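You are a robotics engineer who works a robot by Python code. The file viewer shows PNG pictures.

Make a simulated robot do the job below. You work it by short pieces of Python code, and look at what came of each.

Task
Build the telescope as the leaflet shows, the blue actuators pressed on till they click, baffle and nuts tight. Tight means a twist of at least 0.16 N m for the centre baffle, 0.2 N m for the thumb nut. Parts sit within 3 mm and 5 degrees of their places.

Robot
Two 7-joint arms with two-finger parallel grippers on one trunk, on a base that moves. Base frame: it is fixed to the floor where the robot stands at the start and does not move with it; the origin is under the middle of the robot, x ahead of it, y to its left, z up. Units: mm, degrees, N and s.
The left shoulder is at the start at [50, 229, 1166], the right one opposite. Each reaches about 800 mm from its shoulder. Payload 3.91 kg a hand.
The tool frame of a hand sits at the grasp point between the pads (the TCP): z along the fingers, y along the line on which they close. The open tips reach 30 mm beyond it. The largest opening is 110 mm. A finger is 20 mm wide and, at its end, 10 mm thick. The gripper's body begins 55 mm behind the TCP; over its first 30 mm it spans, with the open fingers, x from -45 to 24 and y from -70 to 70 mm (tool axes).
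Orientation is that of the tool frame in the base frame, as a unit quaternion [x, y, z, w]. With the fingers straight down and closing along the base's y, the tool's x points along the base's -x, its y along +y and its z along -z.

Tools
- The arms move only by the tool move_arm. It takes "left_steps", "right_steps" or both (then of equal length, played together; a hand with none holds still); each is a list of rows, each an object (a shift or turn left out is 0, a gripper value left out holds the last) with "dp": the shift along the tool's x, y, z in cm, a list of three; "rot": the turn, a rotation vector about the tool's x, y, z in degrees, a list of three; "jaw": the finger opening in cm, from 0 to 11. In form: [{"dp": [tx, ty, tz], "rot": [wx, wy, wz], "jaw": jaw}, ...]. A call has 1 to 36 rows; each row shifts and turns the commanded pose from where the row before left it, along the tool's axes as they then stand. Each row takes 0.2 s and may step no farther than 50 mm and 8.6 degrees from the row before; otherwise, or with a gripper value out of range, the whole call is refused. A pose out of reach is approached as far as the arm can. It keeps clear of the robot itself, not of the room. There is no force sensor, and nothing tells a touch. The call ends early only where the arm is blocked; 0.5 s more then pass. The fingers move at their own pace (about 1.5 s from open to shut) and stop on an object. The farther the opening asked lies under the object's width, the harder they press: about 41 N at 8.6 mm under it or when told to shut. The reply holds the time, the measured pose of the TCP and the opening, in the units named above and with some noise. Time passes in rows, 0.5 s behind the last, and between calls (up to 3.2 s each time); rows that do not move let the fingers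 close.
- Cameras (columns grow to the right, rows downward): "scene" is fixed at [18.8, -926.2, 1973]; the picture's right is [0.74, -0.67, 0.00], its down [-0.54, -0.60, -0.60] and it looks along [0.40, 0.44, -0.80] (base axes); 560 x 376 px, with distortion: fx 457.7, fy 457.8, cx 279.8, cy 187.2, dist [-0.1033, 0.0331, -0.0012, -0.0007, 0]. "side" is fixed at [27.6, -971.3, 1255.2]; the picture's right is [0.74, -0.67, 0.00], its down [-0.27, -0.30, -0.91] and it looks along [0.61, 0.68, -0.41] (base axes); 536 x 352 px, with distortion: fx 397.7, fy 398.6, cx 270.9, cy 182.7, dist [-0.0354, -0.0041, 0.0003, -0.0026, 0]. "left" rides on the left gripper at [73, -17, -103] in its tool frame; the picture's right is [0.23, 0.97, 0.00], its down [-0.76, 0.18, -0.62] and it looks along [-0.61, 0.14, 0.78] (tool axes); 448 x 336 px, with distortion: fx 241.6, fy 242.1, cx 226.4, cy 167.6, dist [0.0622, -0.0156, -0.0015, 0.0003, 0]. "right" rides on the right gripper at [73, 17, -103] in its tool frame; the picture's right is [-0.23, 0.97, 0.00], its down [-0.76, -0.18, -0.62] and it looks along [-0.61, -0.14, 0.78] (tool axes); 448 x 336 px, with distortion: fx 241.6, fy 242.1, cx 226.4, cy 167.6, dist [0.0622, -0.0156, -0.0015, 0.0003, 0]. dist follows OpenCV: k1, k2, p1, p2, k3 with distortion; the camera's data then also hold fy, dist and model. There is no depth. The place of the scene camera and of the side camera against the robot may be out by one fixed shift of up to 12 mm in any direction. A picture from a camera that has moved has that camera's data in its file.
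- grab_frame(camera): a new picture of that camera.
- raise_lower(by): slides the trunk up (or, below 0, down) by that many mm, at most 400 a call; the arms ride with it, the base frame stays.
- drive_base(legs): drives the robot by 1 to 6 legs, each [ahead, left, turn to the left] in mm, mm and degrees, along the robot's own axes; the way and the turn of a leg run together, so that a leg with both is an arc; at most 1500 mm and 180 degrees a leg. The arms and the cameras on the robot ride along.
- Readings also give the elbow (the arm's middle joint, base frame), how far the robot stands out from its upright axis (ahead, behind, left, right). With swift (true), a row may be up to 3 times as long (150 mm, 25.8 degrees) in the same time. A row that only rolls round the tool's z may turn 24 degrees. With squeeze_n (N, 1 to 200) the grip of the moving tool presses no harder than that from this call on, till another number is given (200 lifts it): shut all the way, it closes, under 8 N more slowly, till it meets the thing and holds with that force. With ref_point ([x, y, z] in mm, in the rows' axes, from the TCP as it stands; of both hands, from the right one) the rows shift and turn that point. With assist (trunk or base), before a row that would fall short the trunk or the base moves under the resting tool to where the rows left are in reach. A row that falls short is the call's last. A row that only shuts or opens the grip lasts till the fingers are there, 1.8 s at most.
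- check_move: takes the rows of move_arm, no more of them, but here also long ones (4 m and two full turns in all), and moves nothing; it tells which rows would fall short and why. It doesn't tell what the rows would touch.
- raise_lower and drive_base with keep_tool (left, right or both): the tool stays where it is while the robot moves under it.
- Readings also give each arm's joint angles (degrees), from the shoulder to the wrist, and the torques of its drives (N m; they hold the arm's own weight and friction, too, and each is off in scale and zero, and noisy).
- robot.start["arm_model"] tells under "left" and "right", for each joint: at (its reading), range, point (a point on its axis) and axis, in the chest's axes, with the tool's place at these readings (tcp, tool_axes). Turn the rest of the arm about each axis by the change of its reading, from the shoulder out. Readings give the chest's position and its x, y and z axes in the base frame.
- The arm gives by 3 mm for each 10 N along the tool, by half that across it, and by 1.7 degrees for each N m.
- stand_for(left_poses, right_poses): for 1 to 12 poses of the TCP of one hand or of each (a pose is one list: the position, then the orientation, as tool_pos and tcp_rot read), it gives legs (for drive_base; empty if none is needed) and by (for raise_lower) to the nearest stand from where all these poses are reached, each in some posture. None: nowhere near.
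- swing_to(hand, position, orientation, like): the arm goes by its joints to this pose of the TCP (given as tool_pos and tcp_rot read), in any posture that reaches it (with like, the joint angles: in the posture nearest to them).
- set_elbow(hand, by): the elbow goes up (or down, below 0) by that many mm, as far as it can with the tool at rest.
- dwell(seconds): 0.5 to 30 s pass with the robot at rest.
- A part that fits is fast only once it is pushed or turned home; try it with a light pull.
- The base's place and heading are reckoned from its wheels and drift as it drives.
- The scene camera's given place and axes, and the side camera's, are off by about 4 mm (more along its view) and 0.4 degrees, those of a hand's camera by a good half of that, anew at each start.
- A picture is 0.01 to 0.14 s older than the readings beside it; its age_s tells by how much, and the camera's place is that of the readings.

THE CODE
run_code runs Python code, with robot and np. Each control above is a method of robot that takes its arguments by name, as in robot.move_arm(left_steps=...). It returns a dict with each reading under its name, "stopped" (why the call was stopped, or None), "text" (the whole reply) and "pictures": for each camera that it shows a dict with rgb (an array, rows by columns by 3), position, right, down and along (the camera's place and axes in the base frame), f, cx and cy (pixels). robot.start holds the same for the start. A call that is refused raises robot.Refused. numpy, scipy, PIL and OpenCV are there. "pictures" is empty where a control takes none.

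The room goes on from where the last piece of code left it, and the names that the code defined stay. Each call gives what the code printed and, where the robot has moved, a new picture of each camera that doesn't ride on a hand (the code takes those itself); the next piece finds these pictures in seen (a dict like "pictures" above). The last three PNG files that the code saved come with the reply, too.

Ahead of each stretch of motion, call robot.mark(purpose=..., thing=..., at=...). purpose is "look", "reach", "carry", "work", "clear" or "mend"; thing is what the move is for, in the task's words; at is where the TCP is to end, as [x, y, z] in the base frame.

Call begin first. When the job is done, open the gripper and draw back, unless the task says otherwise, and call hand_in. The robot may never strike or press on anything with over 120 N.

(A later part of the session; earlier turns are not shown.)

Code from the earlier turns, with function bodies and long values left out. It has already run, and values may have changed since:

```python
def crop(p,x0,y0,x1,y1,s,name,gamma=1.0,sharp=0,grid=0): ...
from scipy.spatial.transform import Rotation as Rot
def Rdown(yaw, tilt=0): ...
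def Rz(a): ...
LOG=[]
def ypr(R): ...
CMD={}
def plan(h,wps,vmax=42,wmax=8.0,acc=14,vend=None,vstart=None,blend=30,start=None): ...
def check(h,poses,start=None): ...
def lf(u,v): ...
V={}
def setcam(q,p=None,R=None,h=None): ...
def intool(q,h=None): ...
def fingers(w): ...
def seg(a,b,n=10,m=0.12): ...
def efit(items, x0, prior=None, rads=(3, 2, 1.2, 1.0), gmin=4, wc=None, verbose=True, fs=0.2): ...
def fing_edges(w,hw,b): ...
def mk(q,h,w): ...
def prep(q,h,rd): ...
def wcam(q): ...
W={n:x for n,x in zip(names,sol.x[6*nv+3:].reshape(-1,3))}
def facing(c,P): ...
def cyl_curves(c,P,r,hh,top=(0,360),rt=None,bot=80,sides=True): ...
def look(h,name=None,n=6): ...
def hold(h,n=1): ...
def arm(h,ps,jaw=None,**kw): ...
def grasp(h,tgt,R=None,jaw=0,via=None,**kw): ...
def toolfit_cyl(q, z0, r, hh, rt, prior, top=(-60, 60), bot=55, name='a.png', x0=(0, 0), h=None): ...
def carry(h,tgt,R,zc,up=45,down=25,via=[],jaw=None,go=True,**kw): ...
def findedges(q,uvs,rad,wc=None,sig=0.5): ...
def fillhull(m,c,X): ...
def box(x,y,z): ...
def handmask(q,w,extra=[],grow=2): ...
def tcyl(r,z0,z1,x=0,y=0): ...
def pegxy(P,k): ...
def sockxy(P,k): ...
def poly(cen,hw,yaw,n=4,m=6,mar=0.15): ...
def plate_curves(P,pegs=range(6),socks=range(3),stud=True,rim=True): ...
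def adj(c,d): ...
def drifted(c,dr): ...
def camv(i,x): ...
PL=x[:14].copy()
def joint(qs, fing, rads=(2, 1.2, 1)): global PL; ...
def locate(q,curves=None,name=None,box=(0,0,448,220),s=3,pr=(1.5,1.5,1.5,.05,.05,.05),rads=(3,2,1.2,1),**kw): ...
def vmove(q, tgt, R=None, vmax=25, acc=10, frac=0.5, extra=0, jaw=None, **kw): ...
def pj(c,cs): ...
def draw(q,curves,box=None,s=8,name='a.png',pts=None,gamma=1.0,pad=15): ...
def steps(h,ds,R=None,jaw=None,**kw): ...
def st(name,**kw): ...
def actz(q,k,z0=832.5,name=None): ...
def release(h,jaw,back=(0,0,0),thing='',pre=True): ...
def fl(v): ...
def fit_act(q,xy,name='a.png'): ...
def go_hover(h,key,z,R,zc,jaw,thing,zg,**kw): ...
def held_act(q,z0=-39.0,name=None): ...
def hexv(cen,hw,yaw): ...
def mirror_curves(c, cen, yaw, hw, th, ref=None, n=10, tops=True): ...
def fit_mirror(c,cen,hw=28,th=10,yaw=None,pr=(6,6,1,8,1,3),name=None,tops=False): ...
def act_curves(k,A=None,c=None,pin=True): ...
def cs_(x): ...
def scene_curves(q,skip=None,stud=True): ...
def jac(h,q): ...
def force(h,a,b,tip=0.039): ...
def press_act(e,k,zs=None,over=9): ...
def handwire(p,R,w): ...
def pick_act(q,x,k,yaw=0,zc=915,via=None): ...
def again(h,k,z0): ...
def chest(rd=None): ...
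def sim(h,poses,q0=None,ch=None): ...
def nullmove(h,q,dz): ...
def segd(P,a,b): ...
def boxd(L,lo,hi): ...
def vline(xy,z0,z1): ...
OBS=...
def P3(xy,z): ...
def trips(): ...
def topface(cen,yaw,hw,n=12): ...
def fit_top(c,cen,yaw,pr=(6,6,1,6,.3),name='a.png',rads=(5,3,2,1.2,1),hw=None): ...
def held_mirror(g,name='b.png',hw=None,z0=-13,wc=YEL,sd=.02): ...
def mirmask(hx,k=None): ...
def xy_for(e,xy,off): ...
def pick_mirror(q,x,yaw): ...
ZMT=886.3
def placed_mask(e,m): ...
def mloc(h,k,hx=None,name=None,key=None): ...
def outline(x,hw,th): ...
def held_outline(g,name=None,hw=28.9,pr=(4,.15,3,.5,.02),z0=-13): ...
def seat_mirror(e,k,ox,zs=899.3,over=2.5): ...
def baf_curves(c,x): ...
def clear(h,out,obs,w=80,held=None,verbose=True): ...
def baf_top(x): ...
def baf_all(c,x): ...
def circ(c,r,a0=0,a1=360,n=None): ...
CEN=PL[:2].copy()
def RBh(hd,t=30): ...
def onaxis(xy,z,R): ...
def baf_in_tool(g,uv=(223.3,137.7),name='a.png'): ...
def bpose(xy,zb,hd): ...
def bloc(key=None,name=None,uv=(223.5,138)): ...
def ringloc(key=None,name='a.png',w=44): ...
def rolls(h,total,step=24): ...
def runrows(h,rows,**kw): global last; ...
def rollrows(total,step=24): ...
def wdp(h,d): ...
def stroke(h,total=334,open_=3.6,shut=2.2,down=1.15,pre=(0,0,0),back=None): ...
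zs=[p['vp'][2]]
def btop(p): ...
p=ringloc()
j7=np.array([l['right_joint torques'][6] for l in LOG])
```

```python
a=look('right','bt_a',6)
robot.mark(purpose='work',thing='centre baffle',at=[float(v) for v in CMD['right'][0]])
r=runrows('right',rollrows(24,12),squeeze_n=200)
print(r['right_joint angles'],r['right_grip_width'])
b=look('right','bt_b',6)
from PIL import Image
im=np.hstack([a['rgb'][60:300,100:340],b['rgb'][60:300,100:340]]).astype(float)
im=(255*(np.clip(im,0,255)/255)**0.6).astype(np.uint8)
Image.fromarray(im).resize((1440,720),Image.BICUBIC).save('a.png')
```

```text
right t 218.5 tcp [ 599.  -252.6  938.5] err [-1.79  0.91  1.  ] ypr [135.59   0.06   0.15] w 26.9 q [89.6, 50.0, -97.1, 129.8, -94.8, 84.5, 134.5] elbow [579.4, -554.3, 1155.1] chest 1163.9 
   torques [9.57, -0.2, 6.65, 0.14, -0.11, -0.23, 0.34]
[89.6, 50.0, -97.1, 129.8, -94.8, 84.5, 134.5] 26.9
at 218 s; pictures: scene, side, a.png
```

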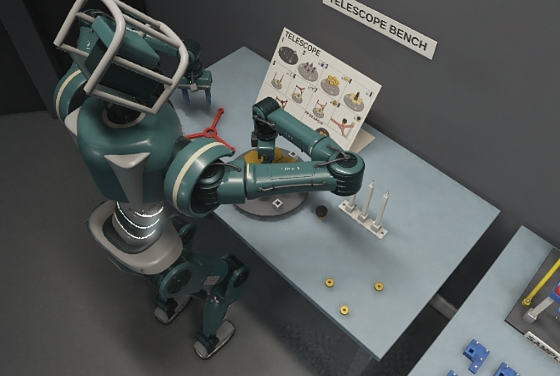

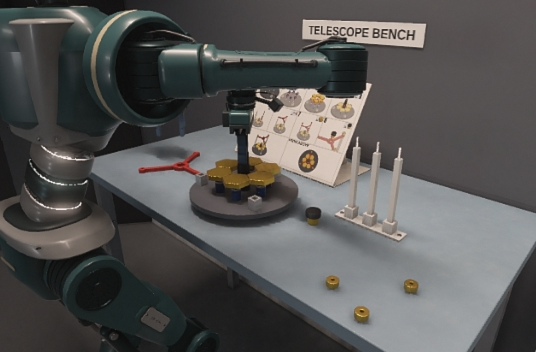

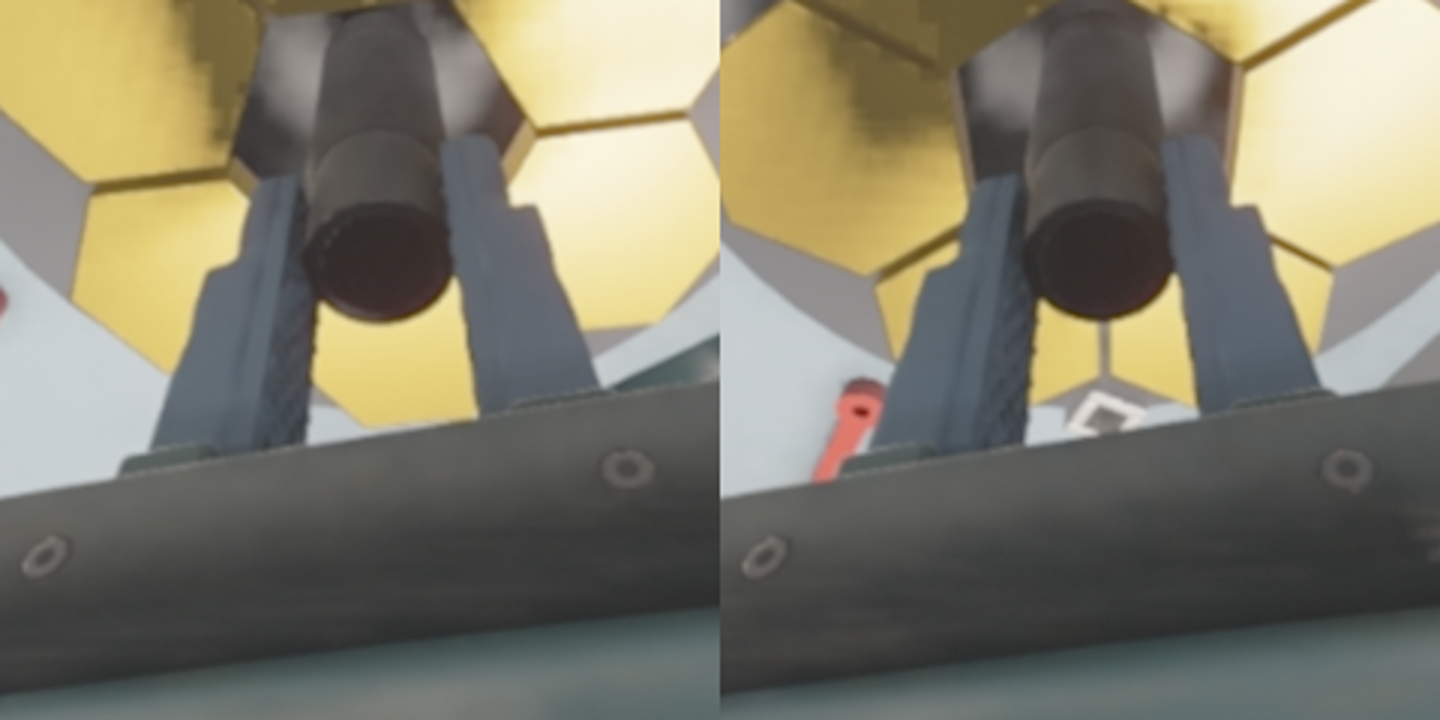

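```python
OBS['baffle']=(vline(CEN,845,932),15)
OBS['mirrors']=(np.vstack([circ(P3(CEN,882),r_,0,360,40) for r_ in (30,60,88)]),6)
SK=[sockxy(PL,k) for k in range(3)]
c0,Rc0=chest(); hd0=np.degrees(np.arctan2(Rc0[1,0],Rc0[0,0]))
def ride(pose,cn,hn):
    p,R=pose; Rn=Rz(hn)@Rc0.T; return (Rn@(p-c0)+cn,Rn@R)
def trial(cn,hn,verbose=True):
    ch=(np.array(cn,float),Rz(hn))
    lift=plan('right',[(CMD['right'][0]+[0,0,70],CMD['right'][1],30),(np.array([680,-400,1060.]),Rdown(193))])
    o=sim('right',lift); clear('right',o,OBS,w=36); q=o[-1][0]; cur=ride(lift[-1],ch[0],hn); print('after ride',cur[0],ypr(cur[1]))
    R=Rdown(183.5); obs=dict(OBS)
    def go(w,name,**kw):
        nonlocal q,cur
        ps=plan('right',w,start=cur); o=sim('right',ps,q,ch); print(name,len(ps),end=' '); clear('right',o,obs,**kw); q=o[-1][0]; cur=ps[-1]
        sh=o[-1][1][1]; print('     wrist dist',round(np.linalg.norm(o[-1][1][5]-sh)))
    rack=[W['t1'][:2],W['t2'][:2],W['t3'][:2]]
    for i,k in enumerate((1,0,2)):
        obs['struts']=(np.vstack([vline(r_,810,995) for r_ in rack[i+1:]]+[vline(SK[j],835,1024) for j in (1,0,2)[:i]]+[vline((0,2000),0,1)]),7)
        go([(P3(rack[i],1050),R,25),(P3(rack[i],955),R)],'pick%d'%i,w=32)
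        go([(P3(rack[i],1060),R,30),(P3(SK[k],1060),R,25),(P3(SK[k],984),R)],'place%d'%k,w=12)
        go([(P3(SK[k],1065),R)],'up',w=32)
    obs['struts']=(np.vstack([vline(SK[j],835,1024) for j in range(3)]),7)
    for nm,k in (('n1',1),('n3',0),('n2',2)):
        n=W[nm][:2]
        go([(P3(n,1065),Rdown(190),60),(P3(n,835),Rdown(200))],'nut '+nm,w=40)
        go([(P3(n,1080),Rdown(200),60),(P3(SK[k],1080),Rdown(200),20),(P3(SK[k],1040),Rdown(200))],'stud%d'%k,w=24)
        go([(P3(SK[k],1075),Rdown(200))],'up',w=36)
trial((187,-157,1165),0)
```

```text
{'struts': (72, 'fing', 11), 'leaflet': (216, 'cam', 11), 'baffle': (2, 'fing', 0), 'mirrors': (33, 'fing', 0)} joint margins [69. 73. 51. 14. 71. 14. 37.] end q [101.  71. -86. 115. -81. 101.  42.] elbow [ 496. -629. 1188.]
after ride [ 575.78 -478.02 1061.1 ] [-176.83   -0.      0.  ]
Traceback (most recent call last):
  File "code98", line 29, in <module>
    trial((187,-157,1165),0)
    ~~~~~^^^^^^^^^^^^^^^^^^^
  File "code98", line 20, in trial
    go([(P3(rack[i],1050),R,25),(P3(rack[i],955),R)],'pick%d'%i,w=32)
    ~~^^^^^^^^^^^^^^^^^^^^^^^^^^^^^^^^^^^^^^^^^^^^^^^^^^^^^^^^^^^^^^^
TypeError: trial.<locals>.go() got multiple values for argument 'w'
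at 218 s; pictures: none, as the robot has not moved
```

```python
def trial(cn,hn,p1=(790,-400,1065.)):
    ch=(np.array(cn,float),Rz(hn))
    lift=plan('right',[(CMD['right'][0]+[0,0,70],CMD['right'][1],30),(np.array(p1),Rdown(193))])
    o=sim('right',lift); clear('right',o,OBS,w=36); q=o[-1][0]; cur=ride(lift[-1],ch[0],hn); print('after ride',cur[0],ypr(cur[1]))
    R=Rdown(183.5); obs=dict(OBS)
    def go(wp,name,**kw):
        nonlocal q,cur
        ps=plan('right',wp,start=cur); o=sim('right',ps,q,ch); print(name,len(ps),end=' '); clear('right',o,obs,**kw); q=o[-1][0]; cur=ps[-1]
        sh=o[-1][1][1]; print('     wrist dist',round(np.linalg.norm(o[-1][1][5]-sh)))
    rack=[W['t1'][:2],W['t2'][:2],W['t3'][:2]]
    for i,k in enumerate((1,0,2)):
        obs['struts']=(np.vstack([vline(r_,810,995) for r_ in rack[i+1:]]+[vline(SK[j],835,1024) for j in (1,0,2)[:i]]+[vline((0,2000),0,1)]),7)
        go([(P3(rack[i],1050),R,25),(P3(rack[i],955),R)],'pick%d'%i,w=32)
        go([(P3(rack[i],1060),R,30),(P3(SK[k],1060),R,25),(P3(SK[k],984),R)],'place%d'%k,w=12)
        go([(P3(SK[k],1065),R)],'up',w=32)
    obs['struts']=(np.vstack([vline(SK[j],835,1024) for j in range(3)]),7)
    for nm,k in (('n1',1),('n3',0),('n2',2)):
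        n=W[nm][:2]
        go([(P3(n,1065),Rdown(190),60),(P3(n,835),Rdown(200))],'nut '+nm,w=40)
        go([(P3(n,1080),Rdown(200),60),(P3(SK[k],1080),Rdown(200),20),(P3(SK[k],1040),Rdown(200))],'stud%d'%k,w=24)
        go([(P3(SK[k],1075),Rdown(200))],'up',w=36)
trial((187,-157,1165),0)
```

```text
{'struts': (84, 'fing', 9), 'leaflet': (135, 'cam', 11), 'baffle': (2, 'fing', 0), 'mirrors': (33, 'fing', 0)} joint margins [70. 73. 51. 14. 71. 14. 37.] end q [100.  56. -88.  87. -85. 101.  28.] elbow [ 555. -579. 1198.]
after ride [ 684.17 -496.81 1066.1 ] [-176.83   -0.      0.  ]
pick0 6 {'struts': (6, 'body', 5), 'leaflet': (177, 'fing', 5), 'baffle': (213, 'body', 5), 'mirrors': (152, 'fing', 5)} joint margins [ 71.  73.  55.  60.  74.  15. 145.] end q [ 89.  51. -92.  77. -90.  87.  23.] elbow [ 449. -613. 1160.]
     wrist dist 502
place1 16 {'struts': (20, 'body', 0), 'leaflet': (188, 'fing', 0), 'baffle': (78, 'fing', 15), 'mirrors': (66, 'fing', 15)} joint margins [69. 40. 54. 32. 74. 16. 81.] end q [ 95.  17. -93. 112. -86.  87.  91.] elbow [ 538. -458. 1188.]
     wrist dist 376
up 5 {'struts': (205, 'elbow', 0), 'leaflet': (298, 'cam', 0), 'baffle': (74, 'fing', 0), 'mirrors': (77, 'fing', 0)} joint margins [68. 40. 55. 33. 79. 21. 81.] end q [102.  17. -85. 109. -76.  94.  89.] elbow [ 532. -457. 1230.]
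     wrist dist 387
pick1 16 {'struts': (4, 'fing', 1), 'leaflet': (209, 'fing', 15), 'baffle': (83, 'fing', 4), 'mirrors': (139, 'fing', 6)} joint margins [68. 42. 56. 33. 74. 16. 84.] end q [ 88.  53. -91.  72. -90.  87.  15.] elbow [ 438. -623. 1159.]
     wrist dist 517
place0 14 {'struts': (19, 'body', 0), 'leaflet': (141, 'cam', 13), 'baffle': (91, 'fing', 13), 'mirrors': (68, 'fing', 13)} joint margins [ 71.  45.  56.  63.  74.  15. 119.] end q [ 91.  22. -91.  78. -89.  90.  53.] elbow [ 531. -485. 1172.]
     wrist dist 498
up 5 {'struts': (149, 'body', 0), 'leaflet': (147, 'cam', 0), 'baffle': (95, 'fing', 0), 'mirrors': (79, 'fing', 0)} joint margins [ 71.  44.  57.  66.  76.  17. 119.] end q [ 99.  21. -87.  76. -84.  98.  52.] elbow [ 530. -479. 1211.]
     wrist dist 506
pick2 14 {'struts': (4, 'fing', 1), 'leaflet': (179, 'cam', 3), 'baffle': (130, 'fing', 1), 'mirrors': (146, 'fing', 2)} joint margins [ 71.  46.  56.  62.  74.  16. 121.] end q [ 88.  55. -91.  64. -90.  87.   6.] elbow [ 433. -627. 1158.]
     wrist dist 538
place2 14 {'struts': (133, 'cam', 13), 'leaflet': (255, 'body', 0), 'baffle': (78, 'fing', 13), 'mirrors': (66, 'fing', 13)} joint margins [ 70.  77.  56.  18.  74.  14. 106.] end q [ 92.  56. -91. 126. -88.  90.  66.] elbow [ 427. -632. 1173.]
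     wrist dist 313
up 5 {'struts': (138, 'cam', 0), 'leaflet': (295, 'cam', 0), 'baffle': (74, 'fing', 0), 'mirrors': (77, 'fing', 0)} joint margins [ 69.  78.  57.  18.  77.  16. 106.] end q [101.  55. -84. 123. -76.  99.  66.] elbow [ 428. -627. 1205.]
     wrist dist 326
nut n1 15 {'struts': (4, 'fing', 1), 'leaflet': (332, 'cam', 0), 'baffle': (122, 'fing', 0), 'mirrors': (147, 'fing', 0)} joint margins [ 69.  48.  38.  18.  65.   9. 108.] end q [  82.   93. -109.  110.  -99.   64.   -1.] elbow [ 238. -697. 1158.]
     wrist dist 384
stud1 20 {'struts': (5, 'fing', 18), 'leaflet': (318, 'cam', 19), 'baffle': (101, 'fing', 19), 'mirrors': (122, 'fing', 19)} joint margins [66. 40. 39. 15. 65.  7. 99.] end q [101.  17. -88. 110. -79.  91.  73.] elbow [ 534. -458. 1221.]
     wrist dist 382
up 3 {'struts': (11, 'fing', 0), 'leaflet': (324, 'cam', 0), 'baffle': (104, 'fing', 0), 'mirrors': (133, 'fing', 0)} joint margins [66. 40. 60. 34. 87. 21. 99.] end q [104.  17. -85. 108. -75.  94.  73.] elbow [ 530. -457. 1239.]
     wrist dist 389
nut n3 22 {'struts': (11, 'fing', 6), 'leaflet': (323, 'cam', 6), 'baffle': (102, 'fing', 2), 'mirrors': (154, 'fing', 5)} joint margins [ 66.  42.  46.  23.  73.  10. 100.] end q [  77.   78. -101.   73.  -86.   67.  -25.] elbow [ 319. -685. 1142.]
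     wrist dist 514
stud0 21 {'struts': (5, 'fing', 19), 'leaflet': (167, 'cam', 20), 'baffle': (111, 'fing', 20), 'mirrors': (123, 'fing', 20)} joint margins [ 68.  44.  47.  49.  73.   9. 136.] end q [ 97.  22. -88.  77. -85.  96.  36.] elbow [ 530. -482. 1199.]
     wrist dist 502
up 3 {'struts': (11, 'fing', 0), 'leaflet': (173, 'cam', 0), 'baffle': (118, 'fing', 0), 'mirrors': (134, 'fing', 0)} joint margins [ 70.  44.  59.  67.  80.  16. 136.] end q [100.  21. -87.  75. -83.  99.  35.] elbow [ 529. -478. 1216.]
     wrist dist 508
nut n2 21 {'struts': (17, 'fing', 0), 'leaflet': (191, 'cam', 0), 'baffle': (114, 'fing', 2), 'mirrors': (155, 'fing', 4)} joint margins [ 68.  41.  33.  31.  70.   7. 134.] end q [  88.  100. -114.   99.  -94.   64.  -20.] elbow [ 202. -695. 1158.]
     wrist dist 426
stud2 18 {'struts': (5, 'fing', 16), 'leaflet': (315, 'cam', 17), 'baffle': (103, 'fing', 17), 'mirrors': (122, 'fing', 17)} joint margins [ 67.  41.  34.  19.  70.   4. 122.] end q [ 98.  55. -86. 124. -80.  96.  50.] elbow [ 428. -629. 1194.]
     wrist dist 320
up 3 {'struts': (11, 'fing', 0), 'leaflet': (321, 'cam', 0), 'baffle': (108, 'fing', 0), 'mirrors': (133, 'fing', 0)} joint margins [ 68.  77.  62.  20.  86.  15. 122.] end q [102.  54. -83. 122. -75. 100.  50.] elbow [ 429. -626. 1208.]
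     wrist dist 329
at 218 s; pictures: none, as the robot has not moved
```

```python
r=release('right',34,thing='centre baffle')
p1=np.array([826,-392,1058.])
robot.mark(purpose='reach',thing='strut',at=fl(p1))
ps=plan('right',[(CMD['right'][0]+[0,0,85],CMD['right'][1],35),(p1,Rdown(193.3))])
print(check('right',ps)); o=sim('right',ps); clear('right',o,OBS,w=36)
r=arm('right',ps)
before={k:v for k,v in last.items() if k!='pictures'}; CMDb=dict(CMD)
```

```text
every row is in reach
{'struts': (103, 'fing', 8), 'leaflet': (107, 'cam', 11), 'baffle': (2, 'fing', 0), 'mirrors': (33, 'fing', 0)} joint margins [71. 73. 51. 14. 71. 16. 37.] end q [ 99.  50. -89.  77. -86.  99.  23.] elbow [ 577. -553. 1198.]
  right t 222.0 tcp [ 823.9 -391.2 1060.5] err [-2.1  0.8  2.5] ypr [-166.67    0.21   -0.14] w 34.1 q [98.1, 50.2, -86.9, 76.8, -86.8, 100.4, 23.6] elbow [577.4, -553.3, 1195.3] chest 1164.7
at 222 s; pictures: scene, side
```

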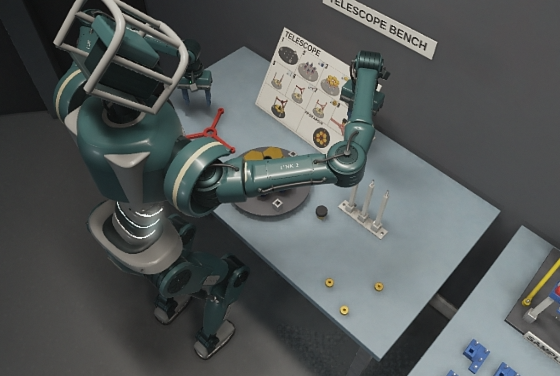

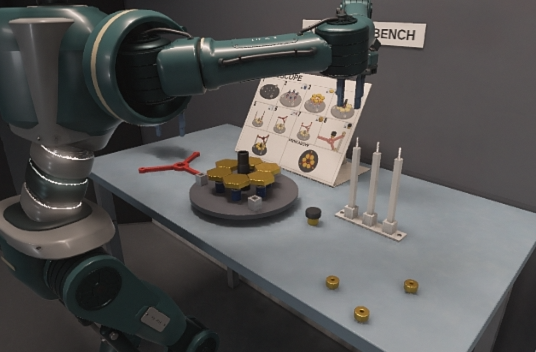

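```python
q0=look('right','rk0',6); crop(q0,0,0,448,260,3,'a.png',grid=20)
robot.mark(purpose='reach',thing='strut',at=[720.,-496.,1058.])
r=robot.drive_base(legs=[[-55,0,-9.8]]); print(r['text']); last=r; LOG.append({k_:v for k_,v in r.items() if k_!='pictures'})
```

```text
t: 223.3
left_tool_pos: [598.5, 56.1, 913.9]
left_tcp_rot: [-0.295, 0.956, 0.0, -0.001]
left_grip_width: 64.2
left_joint angles: [95.2, 51.1, -107.7, 113.9, 87.4, -76.4, 96.6]
left_joint torques: [9.93, 0.27, 6.73, 0.54, -0.04, -0.08, -0.08]
left_elbow: [447.1, 306.3, 1178.0]
right_tool_pos: [722.6, -491.8, 1061.3]
right_tcp_rot: [0.999, 0.032, 0.0, 0.0]
right_grip_width: 34.1
right_joint angles: [98.1, 50.3, -86.9, 76.9, -86.9, 100.4, 23.7]
right_joint torques: [13.35, -1.37, 6.7, 0.62, 0.08, 0.04, -0.01]
right_elbow: [449.7, -609.5, 1196.1]
trunk travel left (down, up): [-384.0, 119.0]
robot x, y, heading: [189.2, -151.5, 0.1]
stands out: [634.0, 295.0, 525.0, 516.0]
chest position: [188.1, -154.5, 1164.0]
chest axes: [[1.0, 0.0044, 0.0003], [-0.0044, 1.0, 0.0001], [-0.0003, -0.0001, 1.0]]
at 223 s; pictures: scene, side, a.png
```

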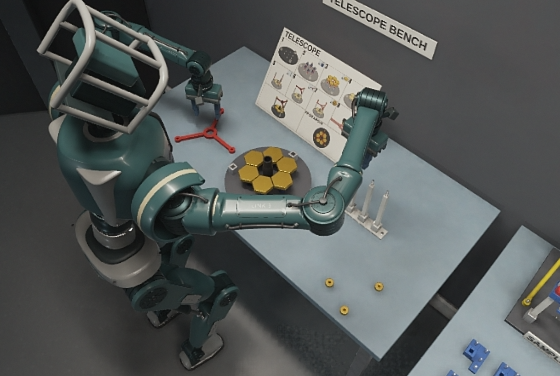

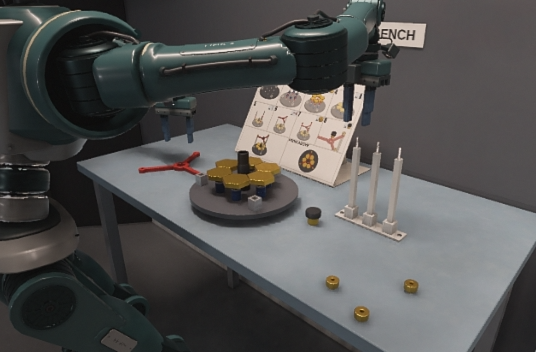

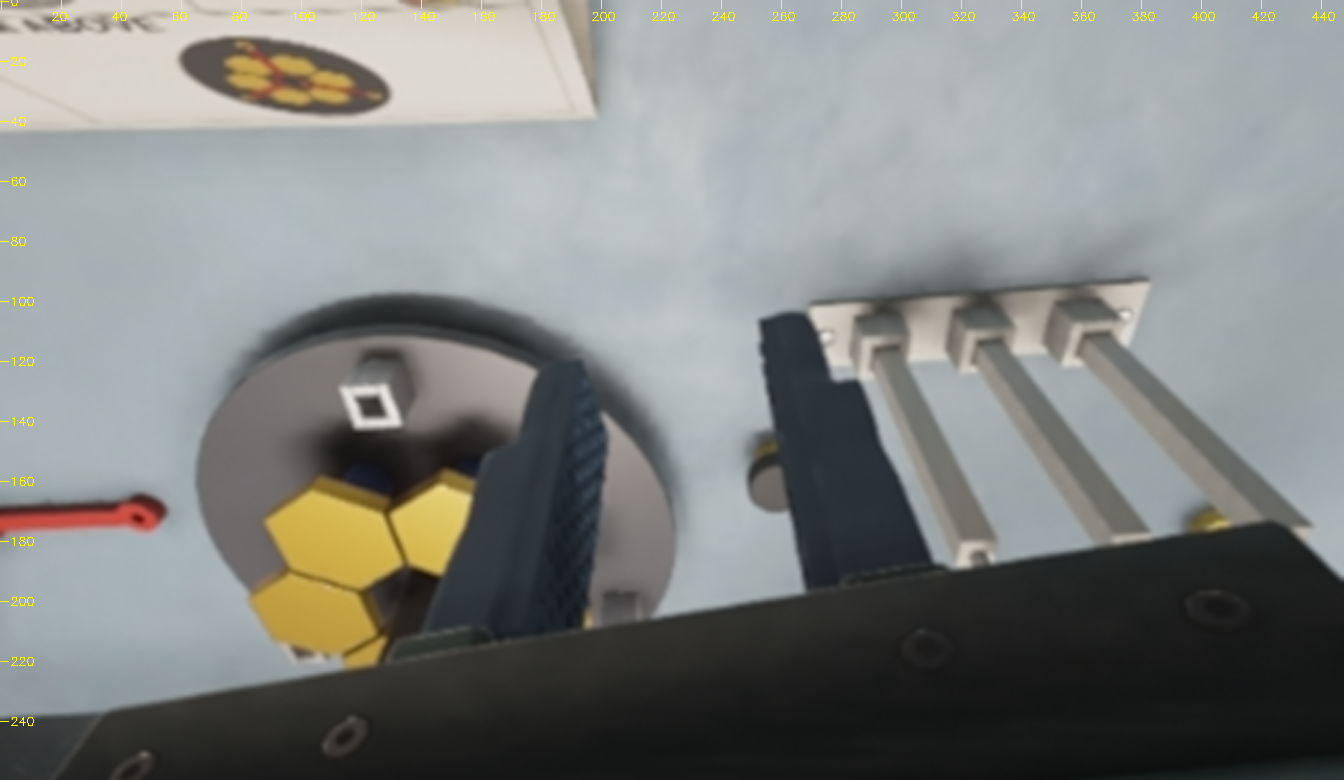

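```python
Rn=Rz(-9.6)
for h in ('left','right'):
    CMD[h]=(np.array(last[h+'_tool_pos'],float),Rn@CMDb[h][1])
qr=look('right','rk1',8); ql=look('left','sp1',8)
for h,q in (('right',qr),('left',ql)):
    print(h,q['tp'],q['tm'],ypr(q['tR']),ypr(CMD[h][1])); CMD[h]=(q['tm'].copy(),CMD[h][1])
crop(qr,0,0,448,260,3,'a.png',grid=20); crop(ql,0,0,448,260,3,'b.png',grid=20)
```

```text
right [ 723.01 -491.44 1059.83] [ 722.81 -491.62 1060.56] [-176.38    0.25   -0.02] [-176.3   -0.     0. ]
left [600.3   57.78 915.58] [599.4   56.94 914.74] [34.23  0.02  0.17] [34.4 -0.   0. ]
at 223 s; pictures: a.png, b.png
```

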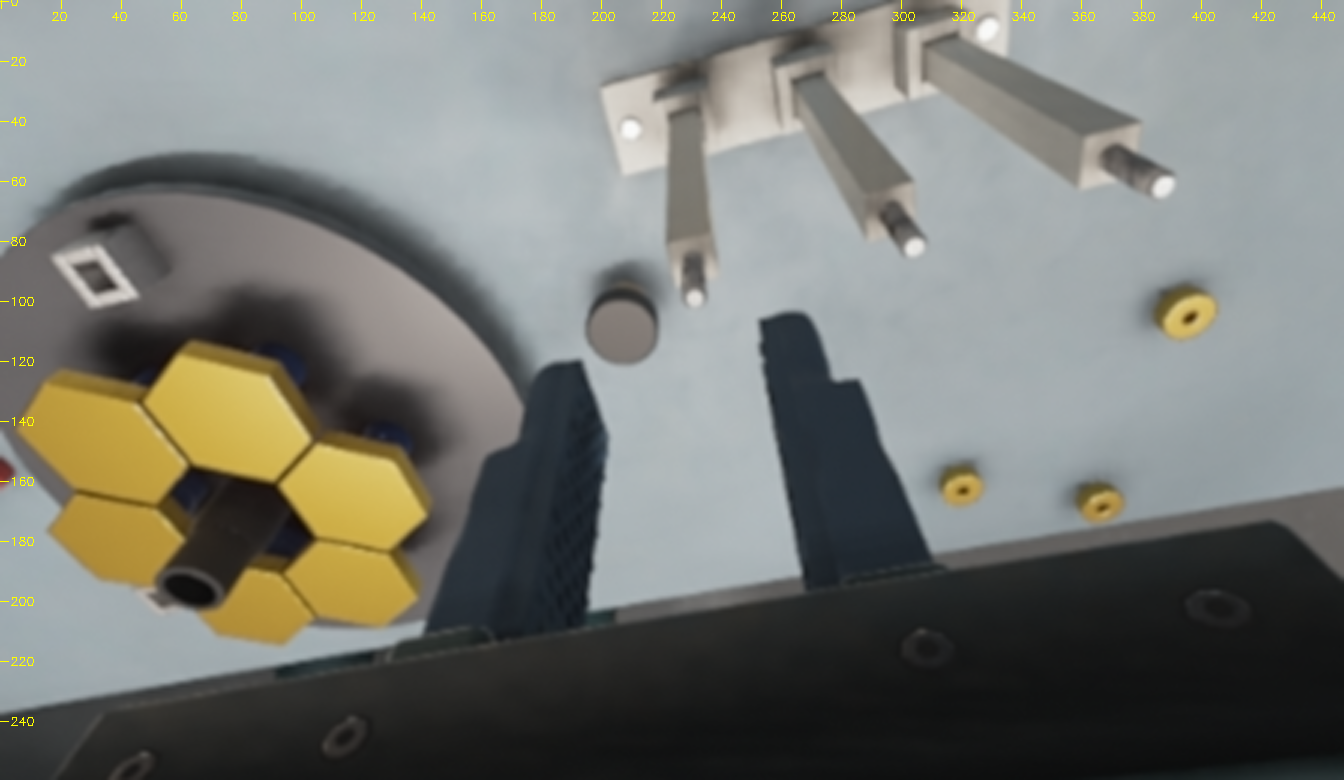

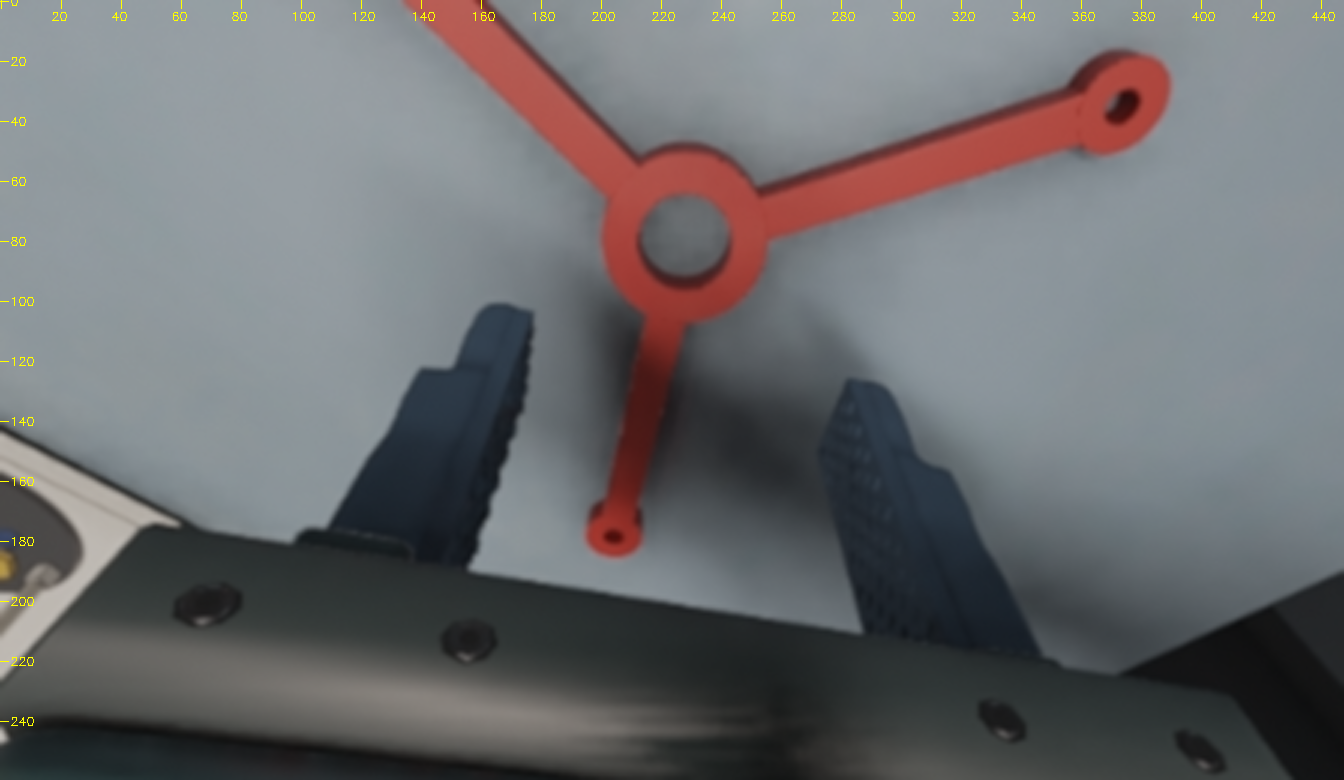

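```python
def visible(q,cs,m):
    cw=wcam(q); uv=np.vstack(pj(cw,cs)).round().astype(int); ok=(uv[:,0]>=0)&(uv[:,0]<448)&(uv[:,1]>=0)&(uv[:,1]<336)
    hid=~ok; hid[ok]=m[uv[ok,1],uv[ok,0]]>0; hid=np.split(hid,np.cumsum([len(c_) for c_ in cs])[:-1]); out=[]
    for c_,h_ in zip(cs,hid):
        idx=np.where(~h_)[0]
        for run_ in np.split(idx,np.where(np.diff(idx)>1)[0]+1):
            if len(run_)>=3: out.append(c_[run_])
    return out
def sqhull(xy,hw,z0,z1,yaw=3.64):
    a=np.radians(yaw+45+90*np.arange(4)); v=np.c_[xy[0]+hw*2**.5*np.cos(a),xy[1]+hw*2**.5*np.sin(a)]
    return np.vstack([np.c_[v,np.full(4,z0)],np.c_[v,np.full(4,z1)]])
PLACED=[]
def plateloc(q,extra=[],name='a.png',socks=range(3),pr=(3,3,1.5,.08,.08,.2),rads=(4,3,2,1.2,1)):
    m=handmask(q,q['w'],extra); cw=wcam(q)
    fillhull(m,cw,np.vstack([circ(P3(CEN,880),15),circ(P3(CEN,933),16.5)]))
    for k in PLACED: fillhull(m,cw,sqhull(SK[k],8,861,1003))
    q['mask']=m; m2=placed_mask(q,m)
    m3=m2.copy()
    for k in range(3): fillhull(m3,cw,sqhull(SK[k],13,833,863))
    cs=visible(q,plate_curves(PL,pegs=[],socks=[],stud=False),m3)+visible(q,plate_curves(PL,pegs=[],socks=socks,stud=False,rim=False),m2)
    mc=[e for k in range(6) for e in topface(P3(pegxy(PL,k),ZMT),33.64,28.4,8)]
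    return locate(q,cs+mc,name=name,pr=pr,rads=rads)
plateloc(q0,name='a.png'); plateloc(qr,name='b.png')
```

```text
fit [ 0.91 -0.1   0.55 -0.06 -0.06  0.13] sd [0.35 0.3  0.4  0.05 0.06 0.05] n 201 med 0.17
visual tcp [ 825.83 -392.01 1060.39] [-166.58    0.26   -0.09] cmd-visual [ 0.17  0.01 -2.39]
fit [-0.53  0.33  1.61 -0.18 -0.14 -0.11] sd [0.38 0.28 0.29 0.04 0.04 0.05] n 335 med 0.19
visual tcp [ 722.55 -491.45 1061.96] [-176.5     0.12    0.17] cmd-visual [ 0.05 -0.35 -0.66]
at 223 s; pictures: a.png, b.png
```

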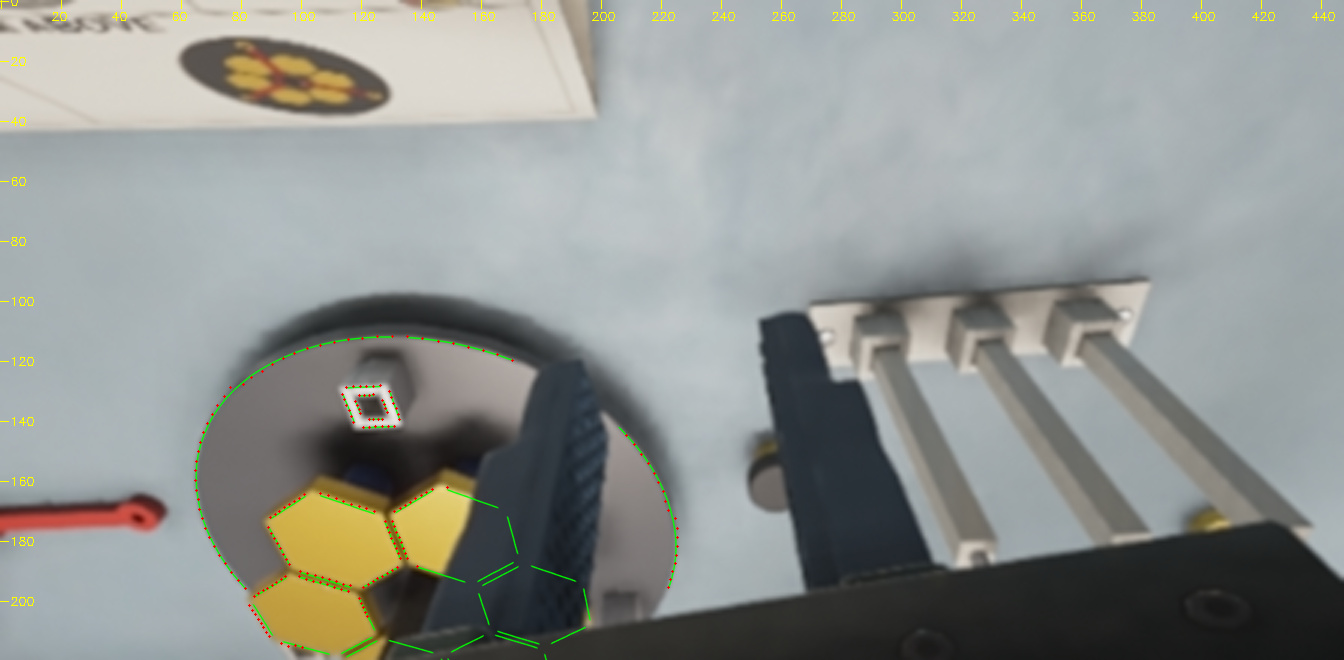

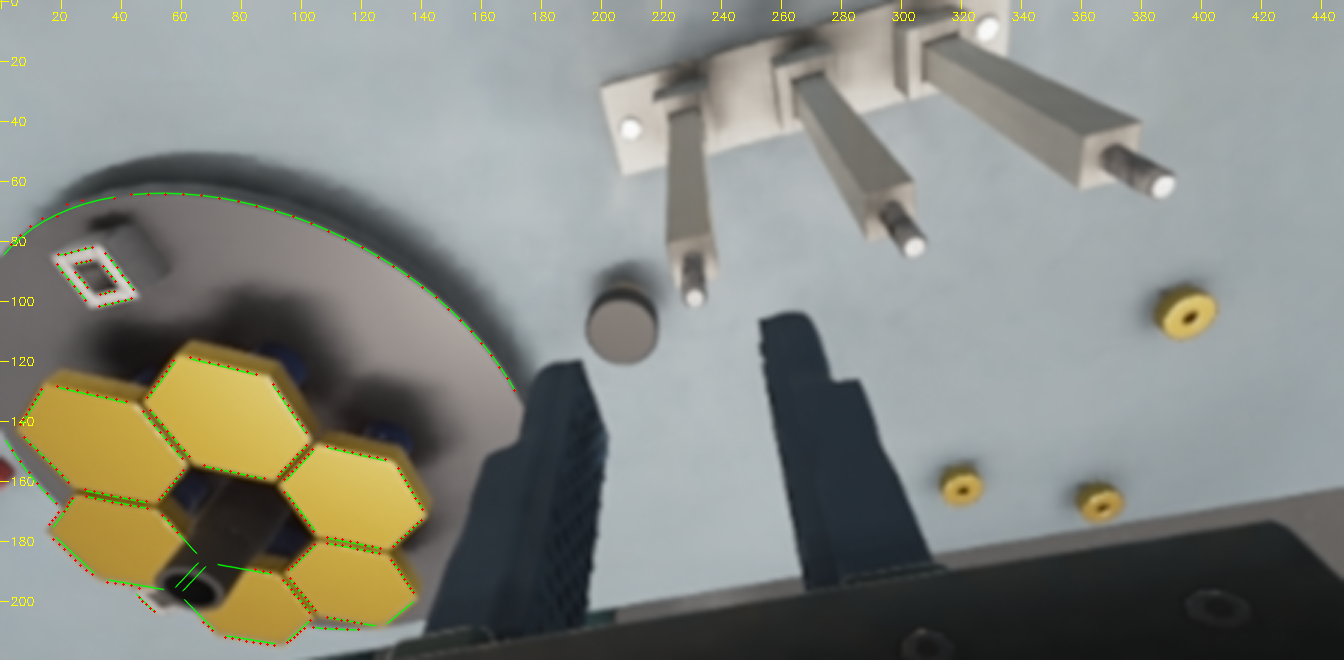

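```python
def sq_long(c,xy,hw,yaw,z0,z1,n=12,xy1=None,inner=False):
    # long edges of a square bar that the camera sees
    a=np.radians(yaw+45+90*np.arange(4)); o=hw*2**.5*np.c_[np.cos(a),np.sin(a)]; xy=np.array(xy,float); xy1=xy if xy1 is None else np.array(xy1,float)
    d=c['T'][:2]-xy; nf=np.radians(yaw+90*np.arange(4)); vis=(np.c_[np.cos(nf),np.sin(nf)]@d)>hw   # face j between corners j-1 and j
    out=[]
    for j in range(4):
        k=int(vis[j])+int(vis[(j+1)%4])
        if k==1 or (k==2 and inner): out.append(seg(np.r_[xy+o[j],z0],np.r_[xy1+o[j],z1],n,0.06))
    return out
def rack_xy(x,i): a=np.radians(x[2]); return x[:2]+(i-1)*x[3]*np.array([np.sin(a),-np.cos(a)])
def rack_curves(x,c,idx=range(3),c0=None):
    cs=[]
    for i in idx:
        xy=rack_xy(x,i); cs+=sq_long(c,xy,x[4],x[2],x[8]+15,x[5],inner=True) 
        cs+=poly(P3(xy,x[5]),x[4],x[2],m=5); cs.append(circ(P3(xy,x[6]),x[7],0,330,12)); cs+=poly(P3(xy,x[8]),x[9],x[2],m=5)
    return cs
x0=np.array([728.9,-545.9,3.4,50,6,972,995.5,2.8,830,11])
ca=dict(q0['cam']); ca['mask']=handmask(q0,34); cb=dict(qr['cam']); cb['mask']=handmask(qr,34)
RK,E=efit([(c,(lambda x,c=c:pj(c,rack_curves(x,c)))) for c in (ca,cb)],x0,[3,3,1,1,1,5,5,1,5,1],rads=(4,3,2,1.2,1),gmin=3)
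draw(ca,rack_curves(RK,ca),(260,80,448,200),7,'a.png',E[0]); draw(cb,rack_curves(RK,cb),(190,0,400,110),6,'b.png',E[1])
print([rack_xy(RK,i) for i in range(3)])
```

```text
fit [ 728.21 -546.96    3.54   50.55    6.08  974.6   988.65    2.86  829.1    11.85] sd [0.06 0.05 0.04 0.05 0.02 0.2  0.23 0.05 0.19 0.05] n 371 med 0.23
[array([ 725.09, -496.51]), array([ 728.21, -546.96]), array([ 731.34, -597.41])]
at 223 s; pictures: a.png, b.png
```

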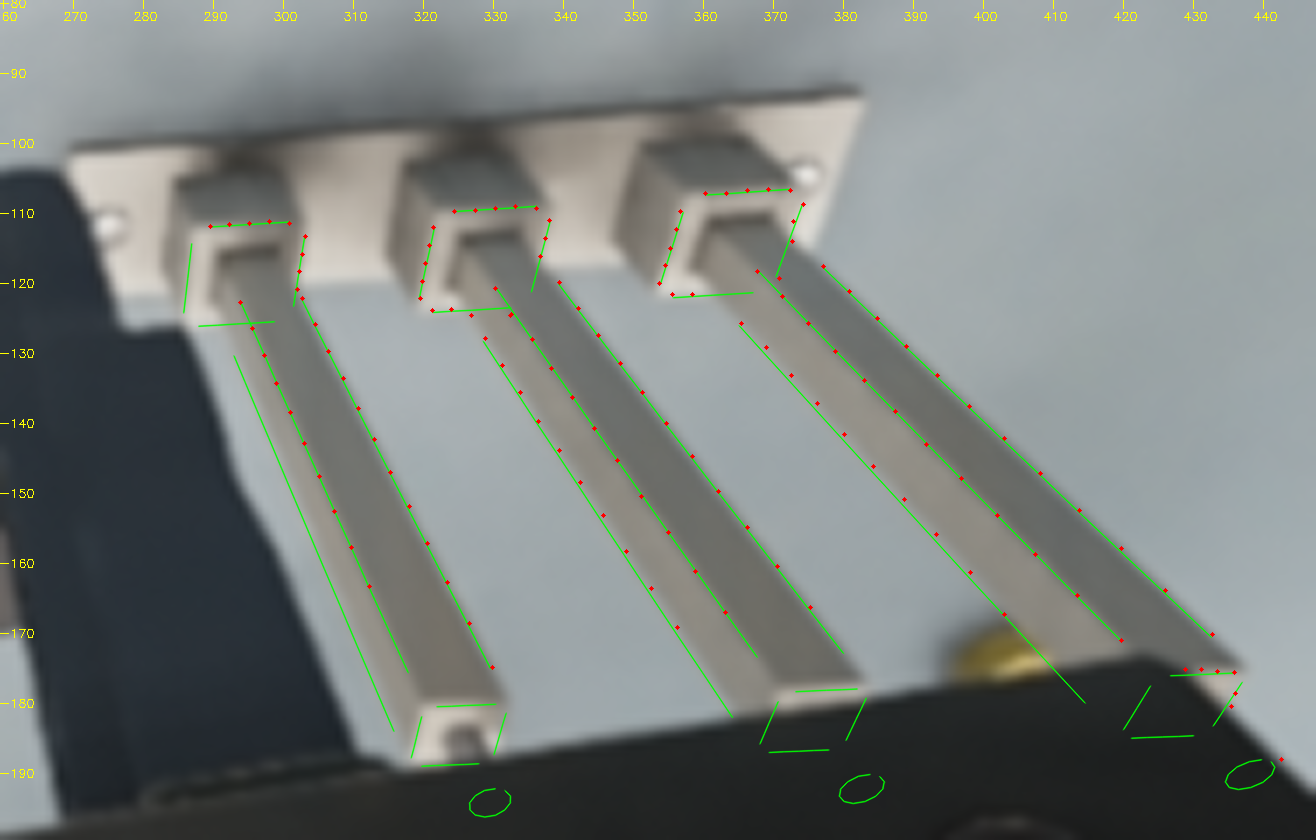

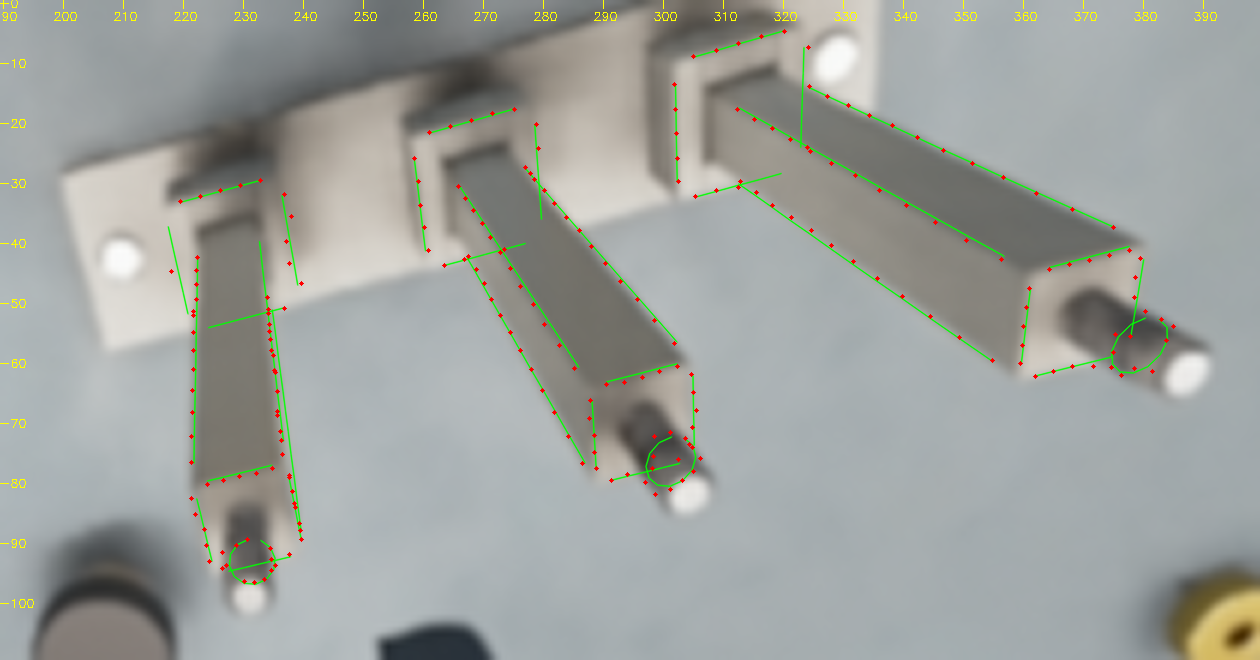

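```python
x0=RK.copy(); x0[6]=997.5; x0[7]=2.1
RK,E=efit([(c,(lambda x,c=c:pj(c,rack_curves(x,c)))) for c in (ca,cb)],x0,[3,3,1,1,1,5,5,1,5,1],rads=(2,1.2,1),gmin=3)
draw(cb,rack_curves(RK,cb),(190,0,400,110),6,'b.png',E[1])
print([rack_xy(RK,i) for i in range(3)])
# single view, own pose (as the arm reads it), spacing fixed
cw=wcam(qr); cw['mask']=cb['mask']; x0=RK.copy(); x0[3]=50
for pr in ([3,3,1,.001,1,5,5,1,5,1],[3,3,1,1,1,5,5,1,5,1]):
    x,E=efit([(cw,lambda x:pj(cw,rack_curves(x,cw)))],x0,pr,rads=(3,2,1.2,1),gmin=3); print([rack_xy(x,i) for i in range(3)])
print(qr['tm'],CMD['right'][0])
```

```text
fit [ 728.23 -546.89    3.51   50.56    6.09  974.72  999.09    1.9   829.21   11.84] sd [0.07 0.05 0.04 0.05 0.02 0.2  0.18 0.04 0.2  0.05] n 375 med 0.22
[array([ 725.13, -496.43]), array([ 728.23, -546.89]), array([ 731.33, -597.35])]
fit [ 729.18 -545.92    3.74   50.      5.9   976.1   999.74    1.88  833.38   11.65] sd [0.05 0.04 0.03 0.   0.02 0.15 0.12 0.03 0.34 0.05] n 237 med 0.19
[array([ 725.91, -496.03]), array([ 729.18, -545.92]), array([ 732.44, -595.82])]
fit [ 728.63 -546.28    3.74   50.42    5.94  974.56  998.39    1.89  830.67   11.75] sd [0.66 0.42 0.03 0.5  0.06 1.85 1.62 0.04 3.27 0.13] n 237 med 0.19
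[array([ 725.34, -495.96]), array([ 728.63, -546.28]), array([ 731.91, -596.59])]
[ 722.81 -491.62 1060.56] [ 722.81 -491.62 1060.56]
at 223 s; pictures: b.png
```

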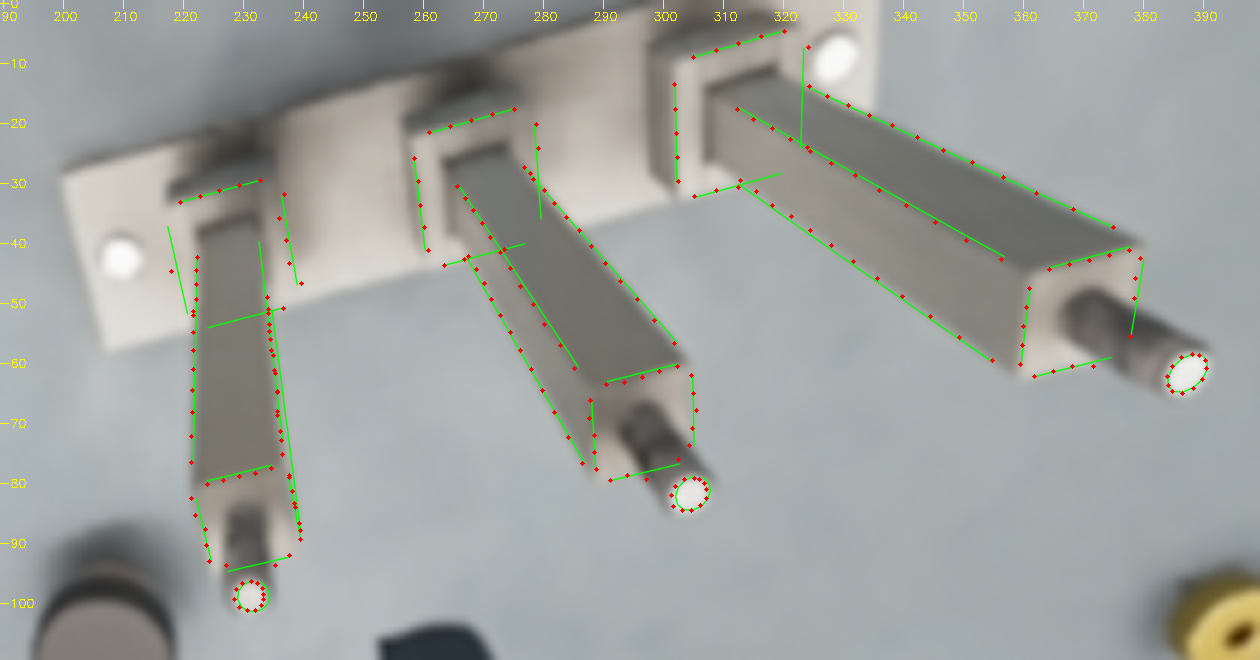

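```python
RS=Rdown(183.64); RKP=[np.array([725.4,-496.1]),np.array([728.6,-546.2]),np.array([731.8,-596.3])]; ZG=958.
tgt=P3(RKP[0],ZG); robot.mark(purpose='reach',thing='strut',at=fl(tgt))
ps=plan('right',[(P3(RKP[0],1030),RS,15),(tgt,RS)],vmax=30,acc=12); ps=ps+[ps[-1]]*2
print(check('right',ps))
r=arm('right',ps,{0:28,len(ps)-1:0})
g=look('right','st0g',8); crop(g,120,0,340,260,4,'a.png',grid=20)
```

```text
every row is in reach
  right t 225.6 tcp [ 724.1 -495.6  957.2] err [-1.3  0.5 -0.8] ypr [-176.33    0.34   -0.13] w 11.0 q [87.5, 51.5, -89.2, 78.1, -91.1, 88.8, 23.2] elbow [449.4, -614.0, 1156.7] chest 1164.0
at 226 s; pictures: scene, side, a.png
```

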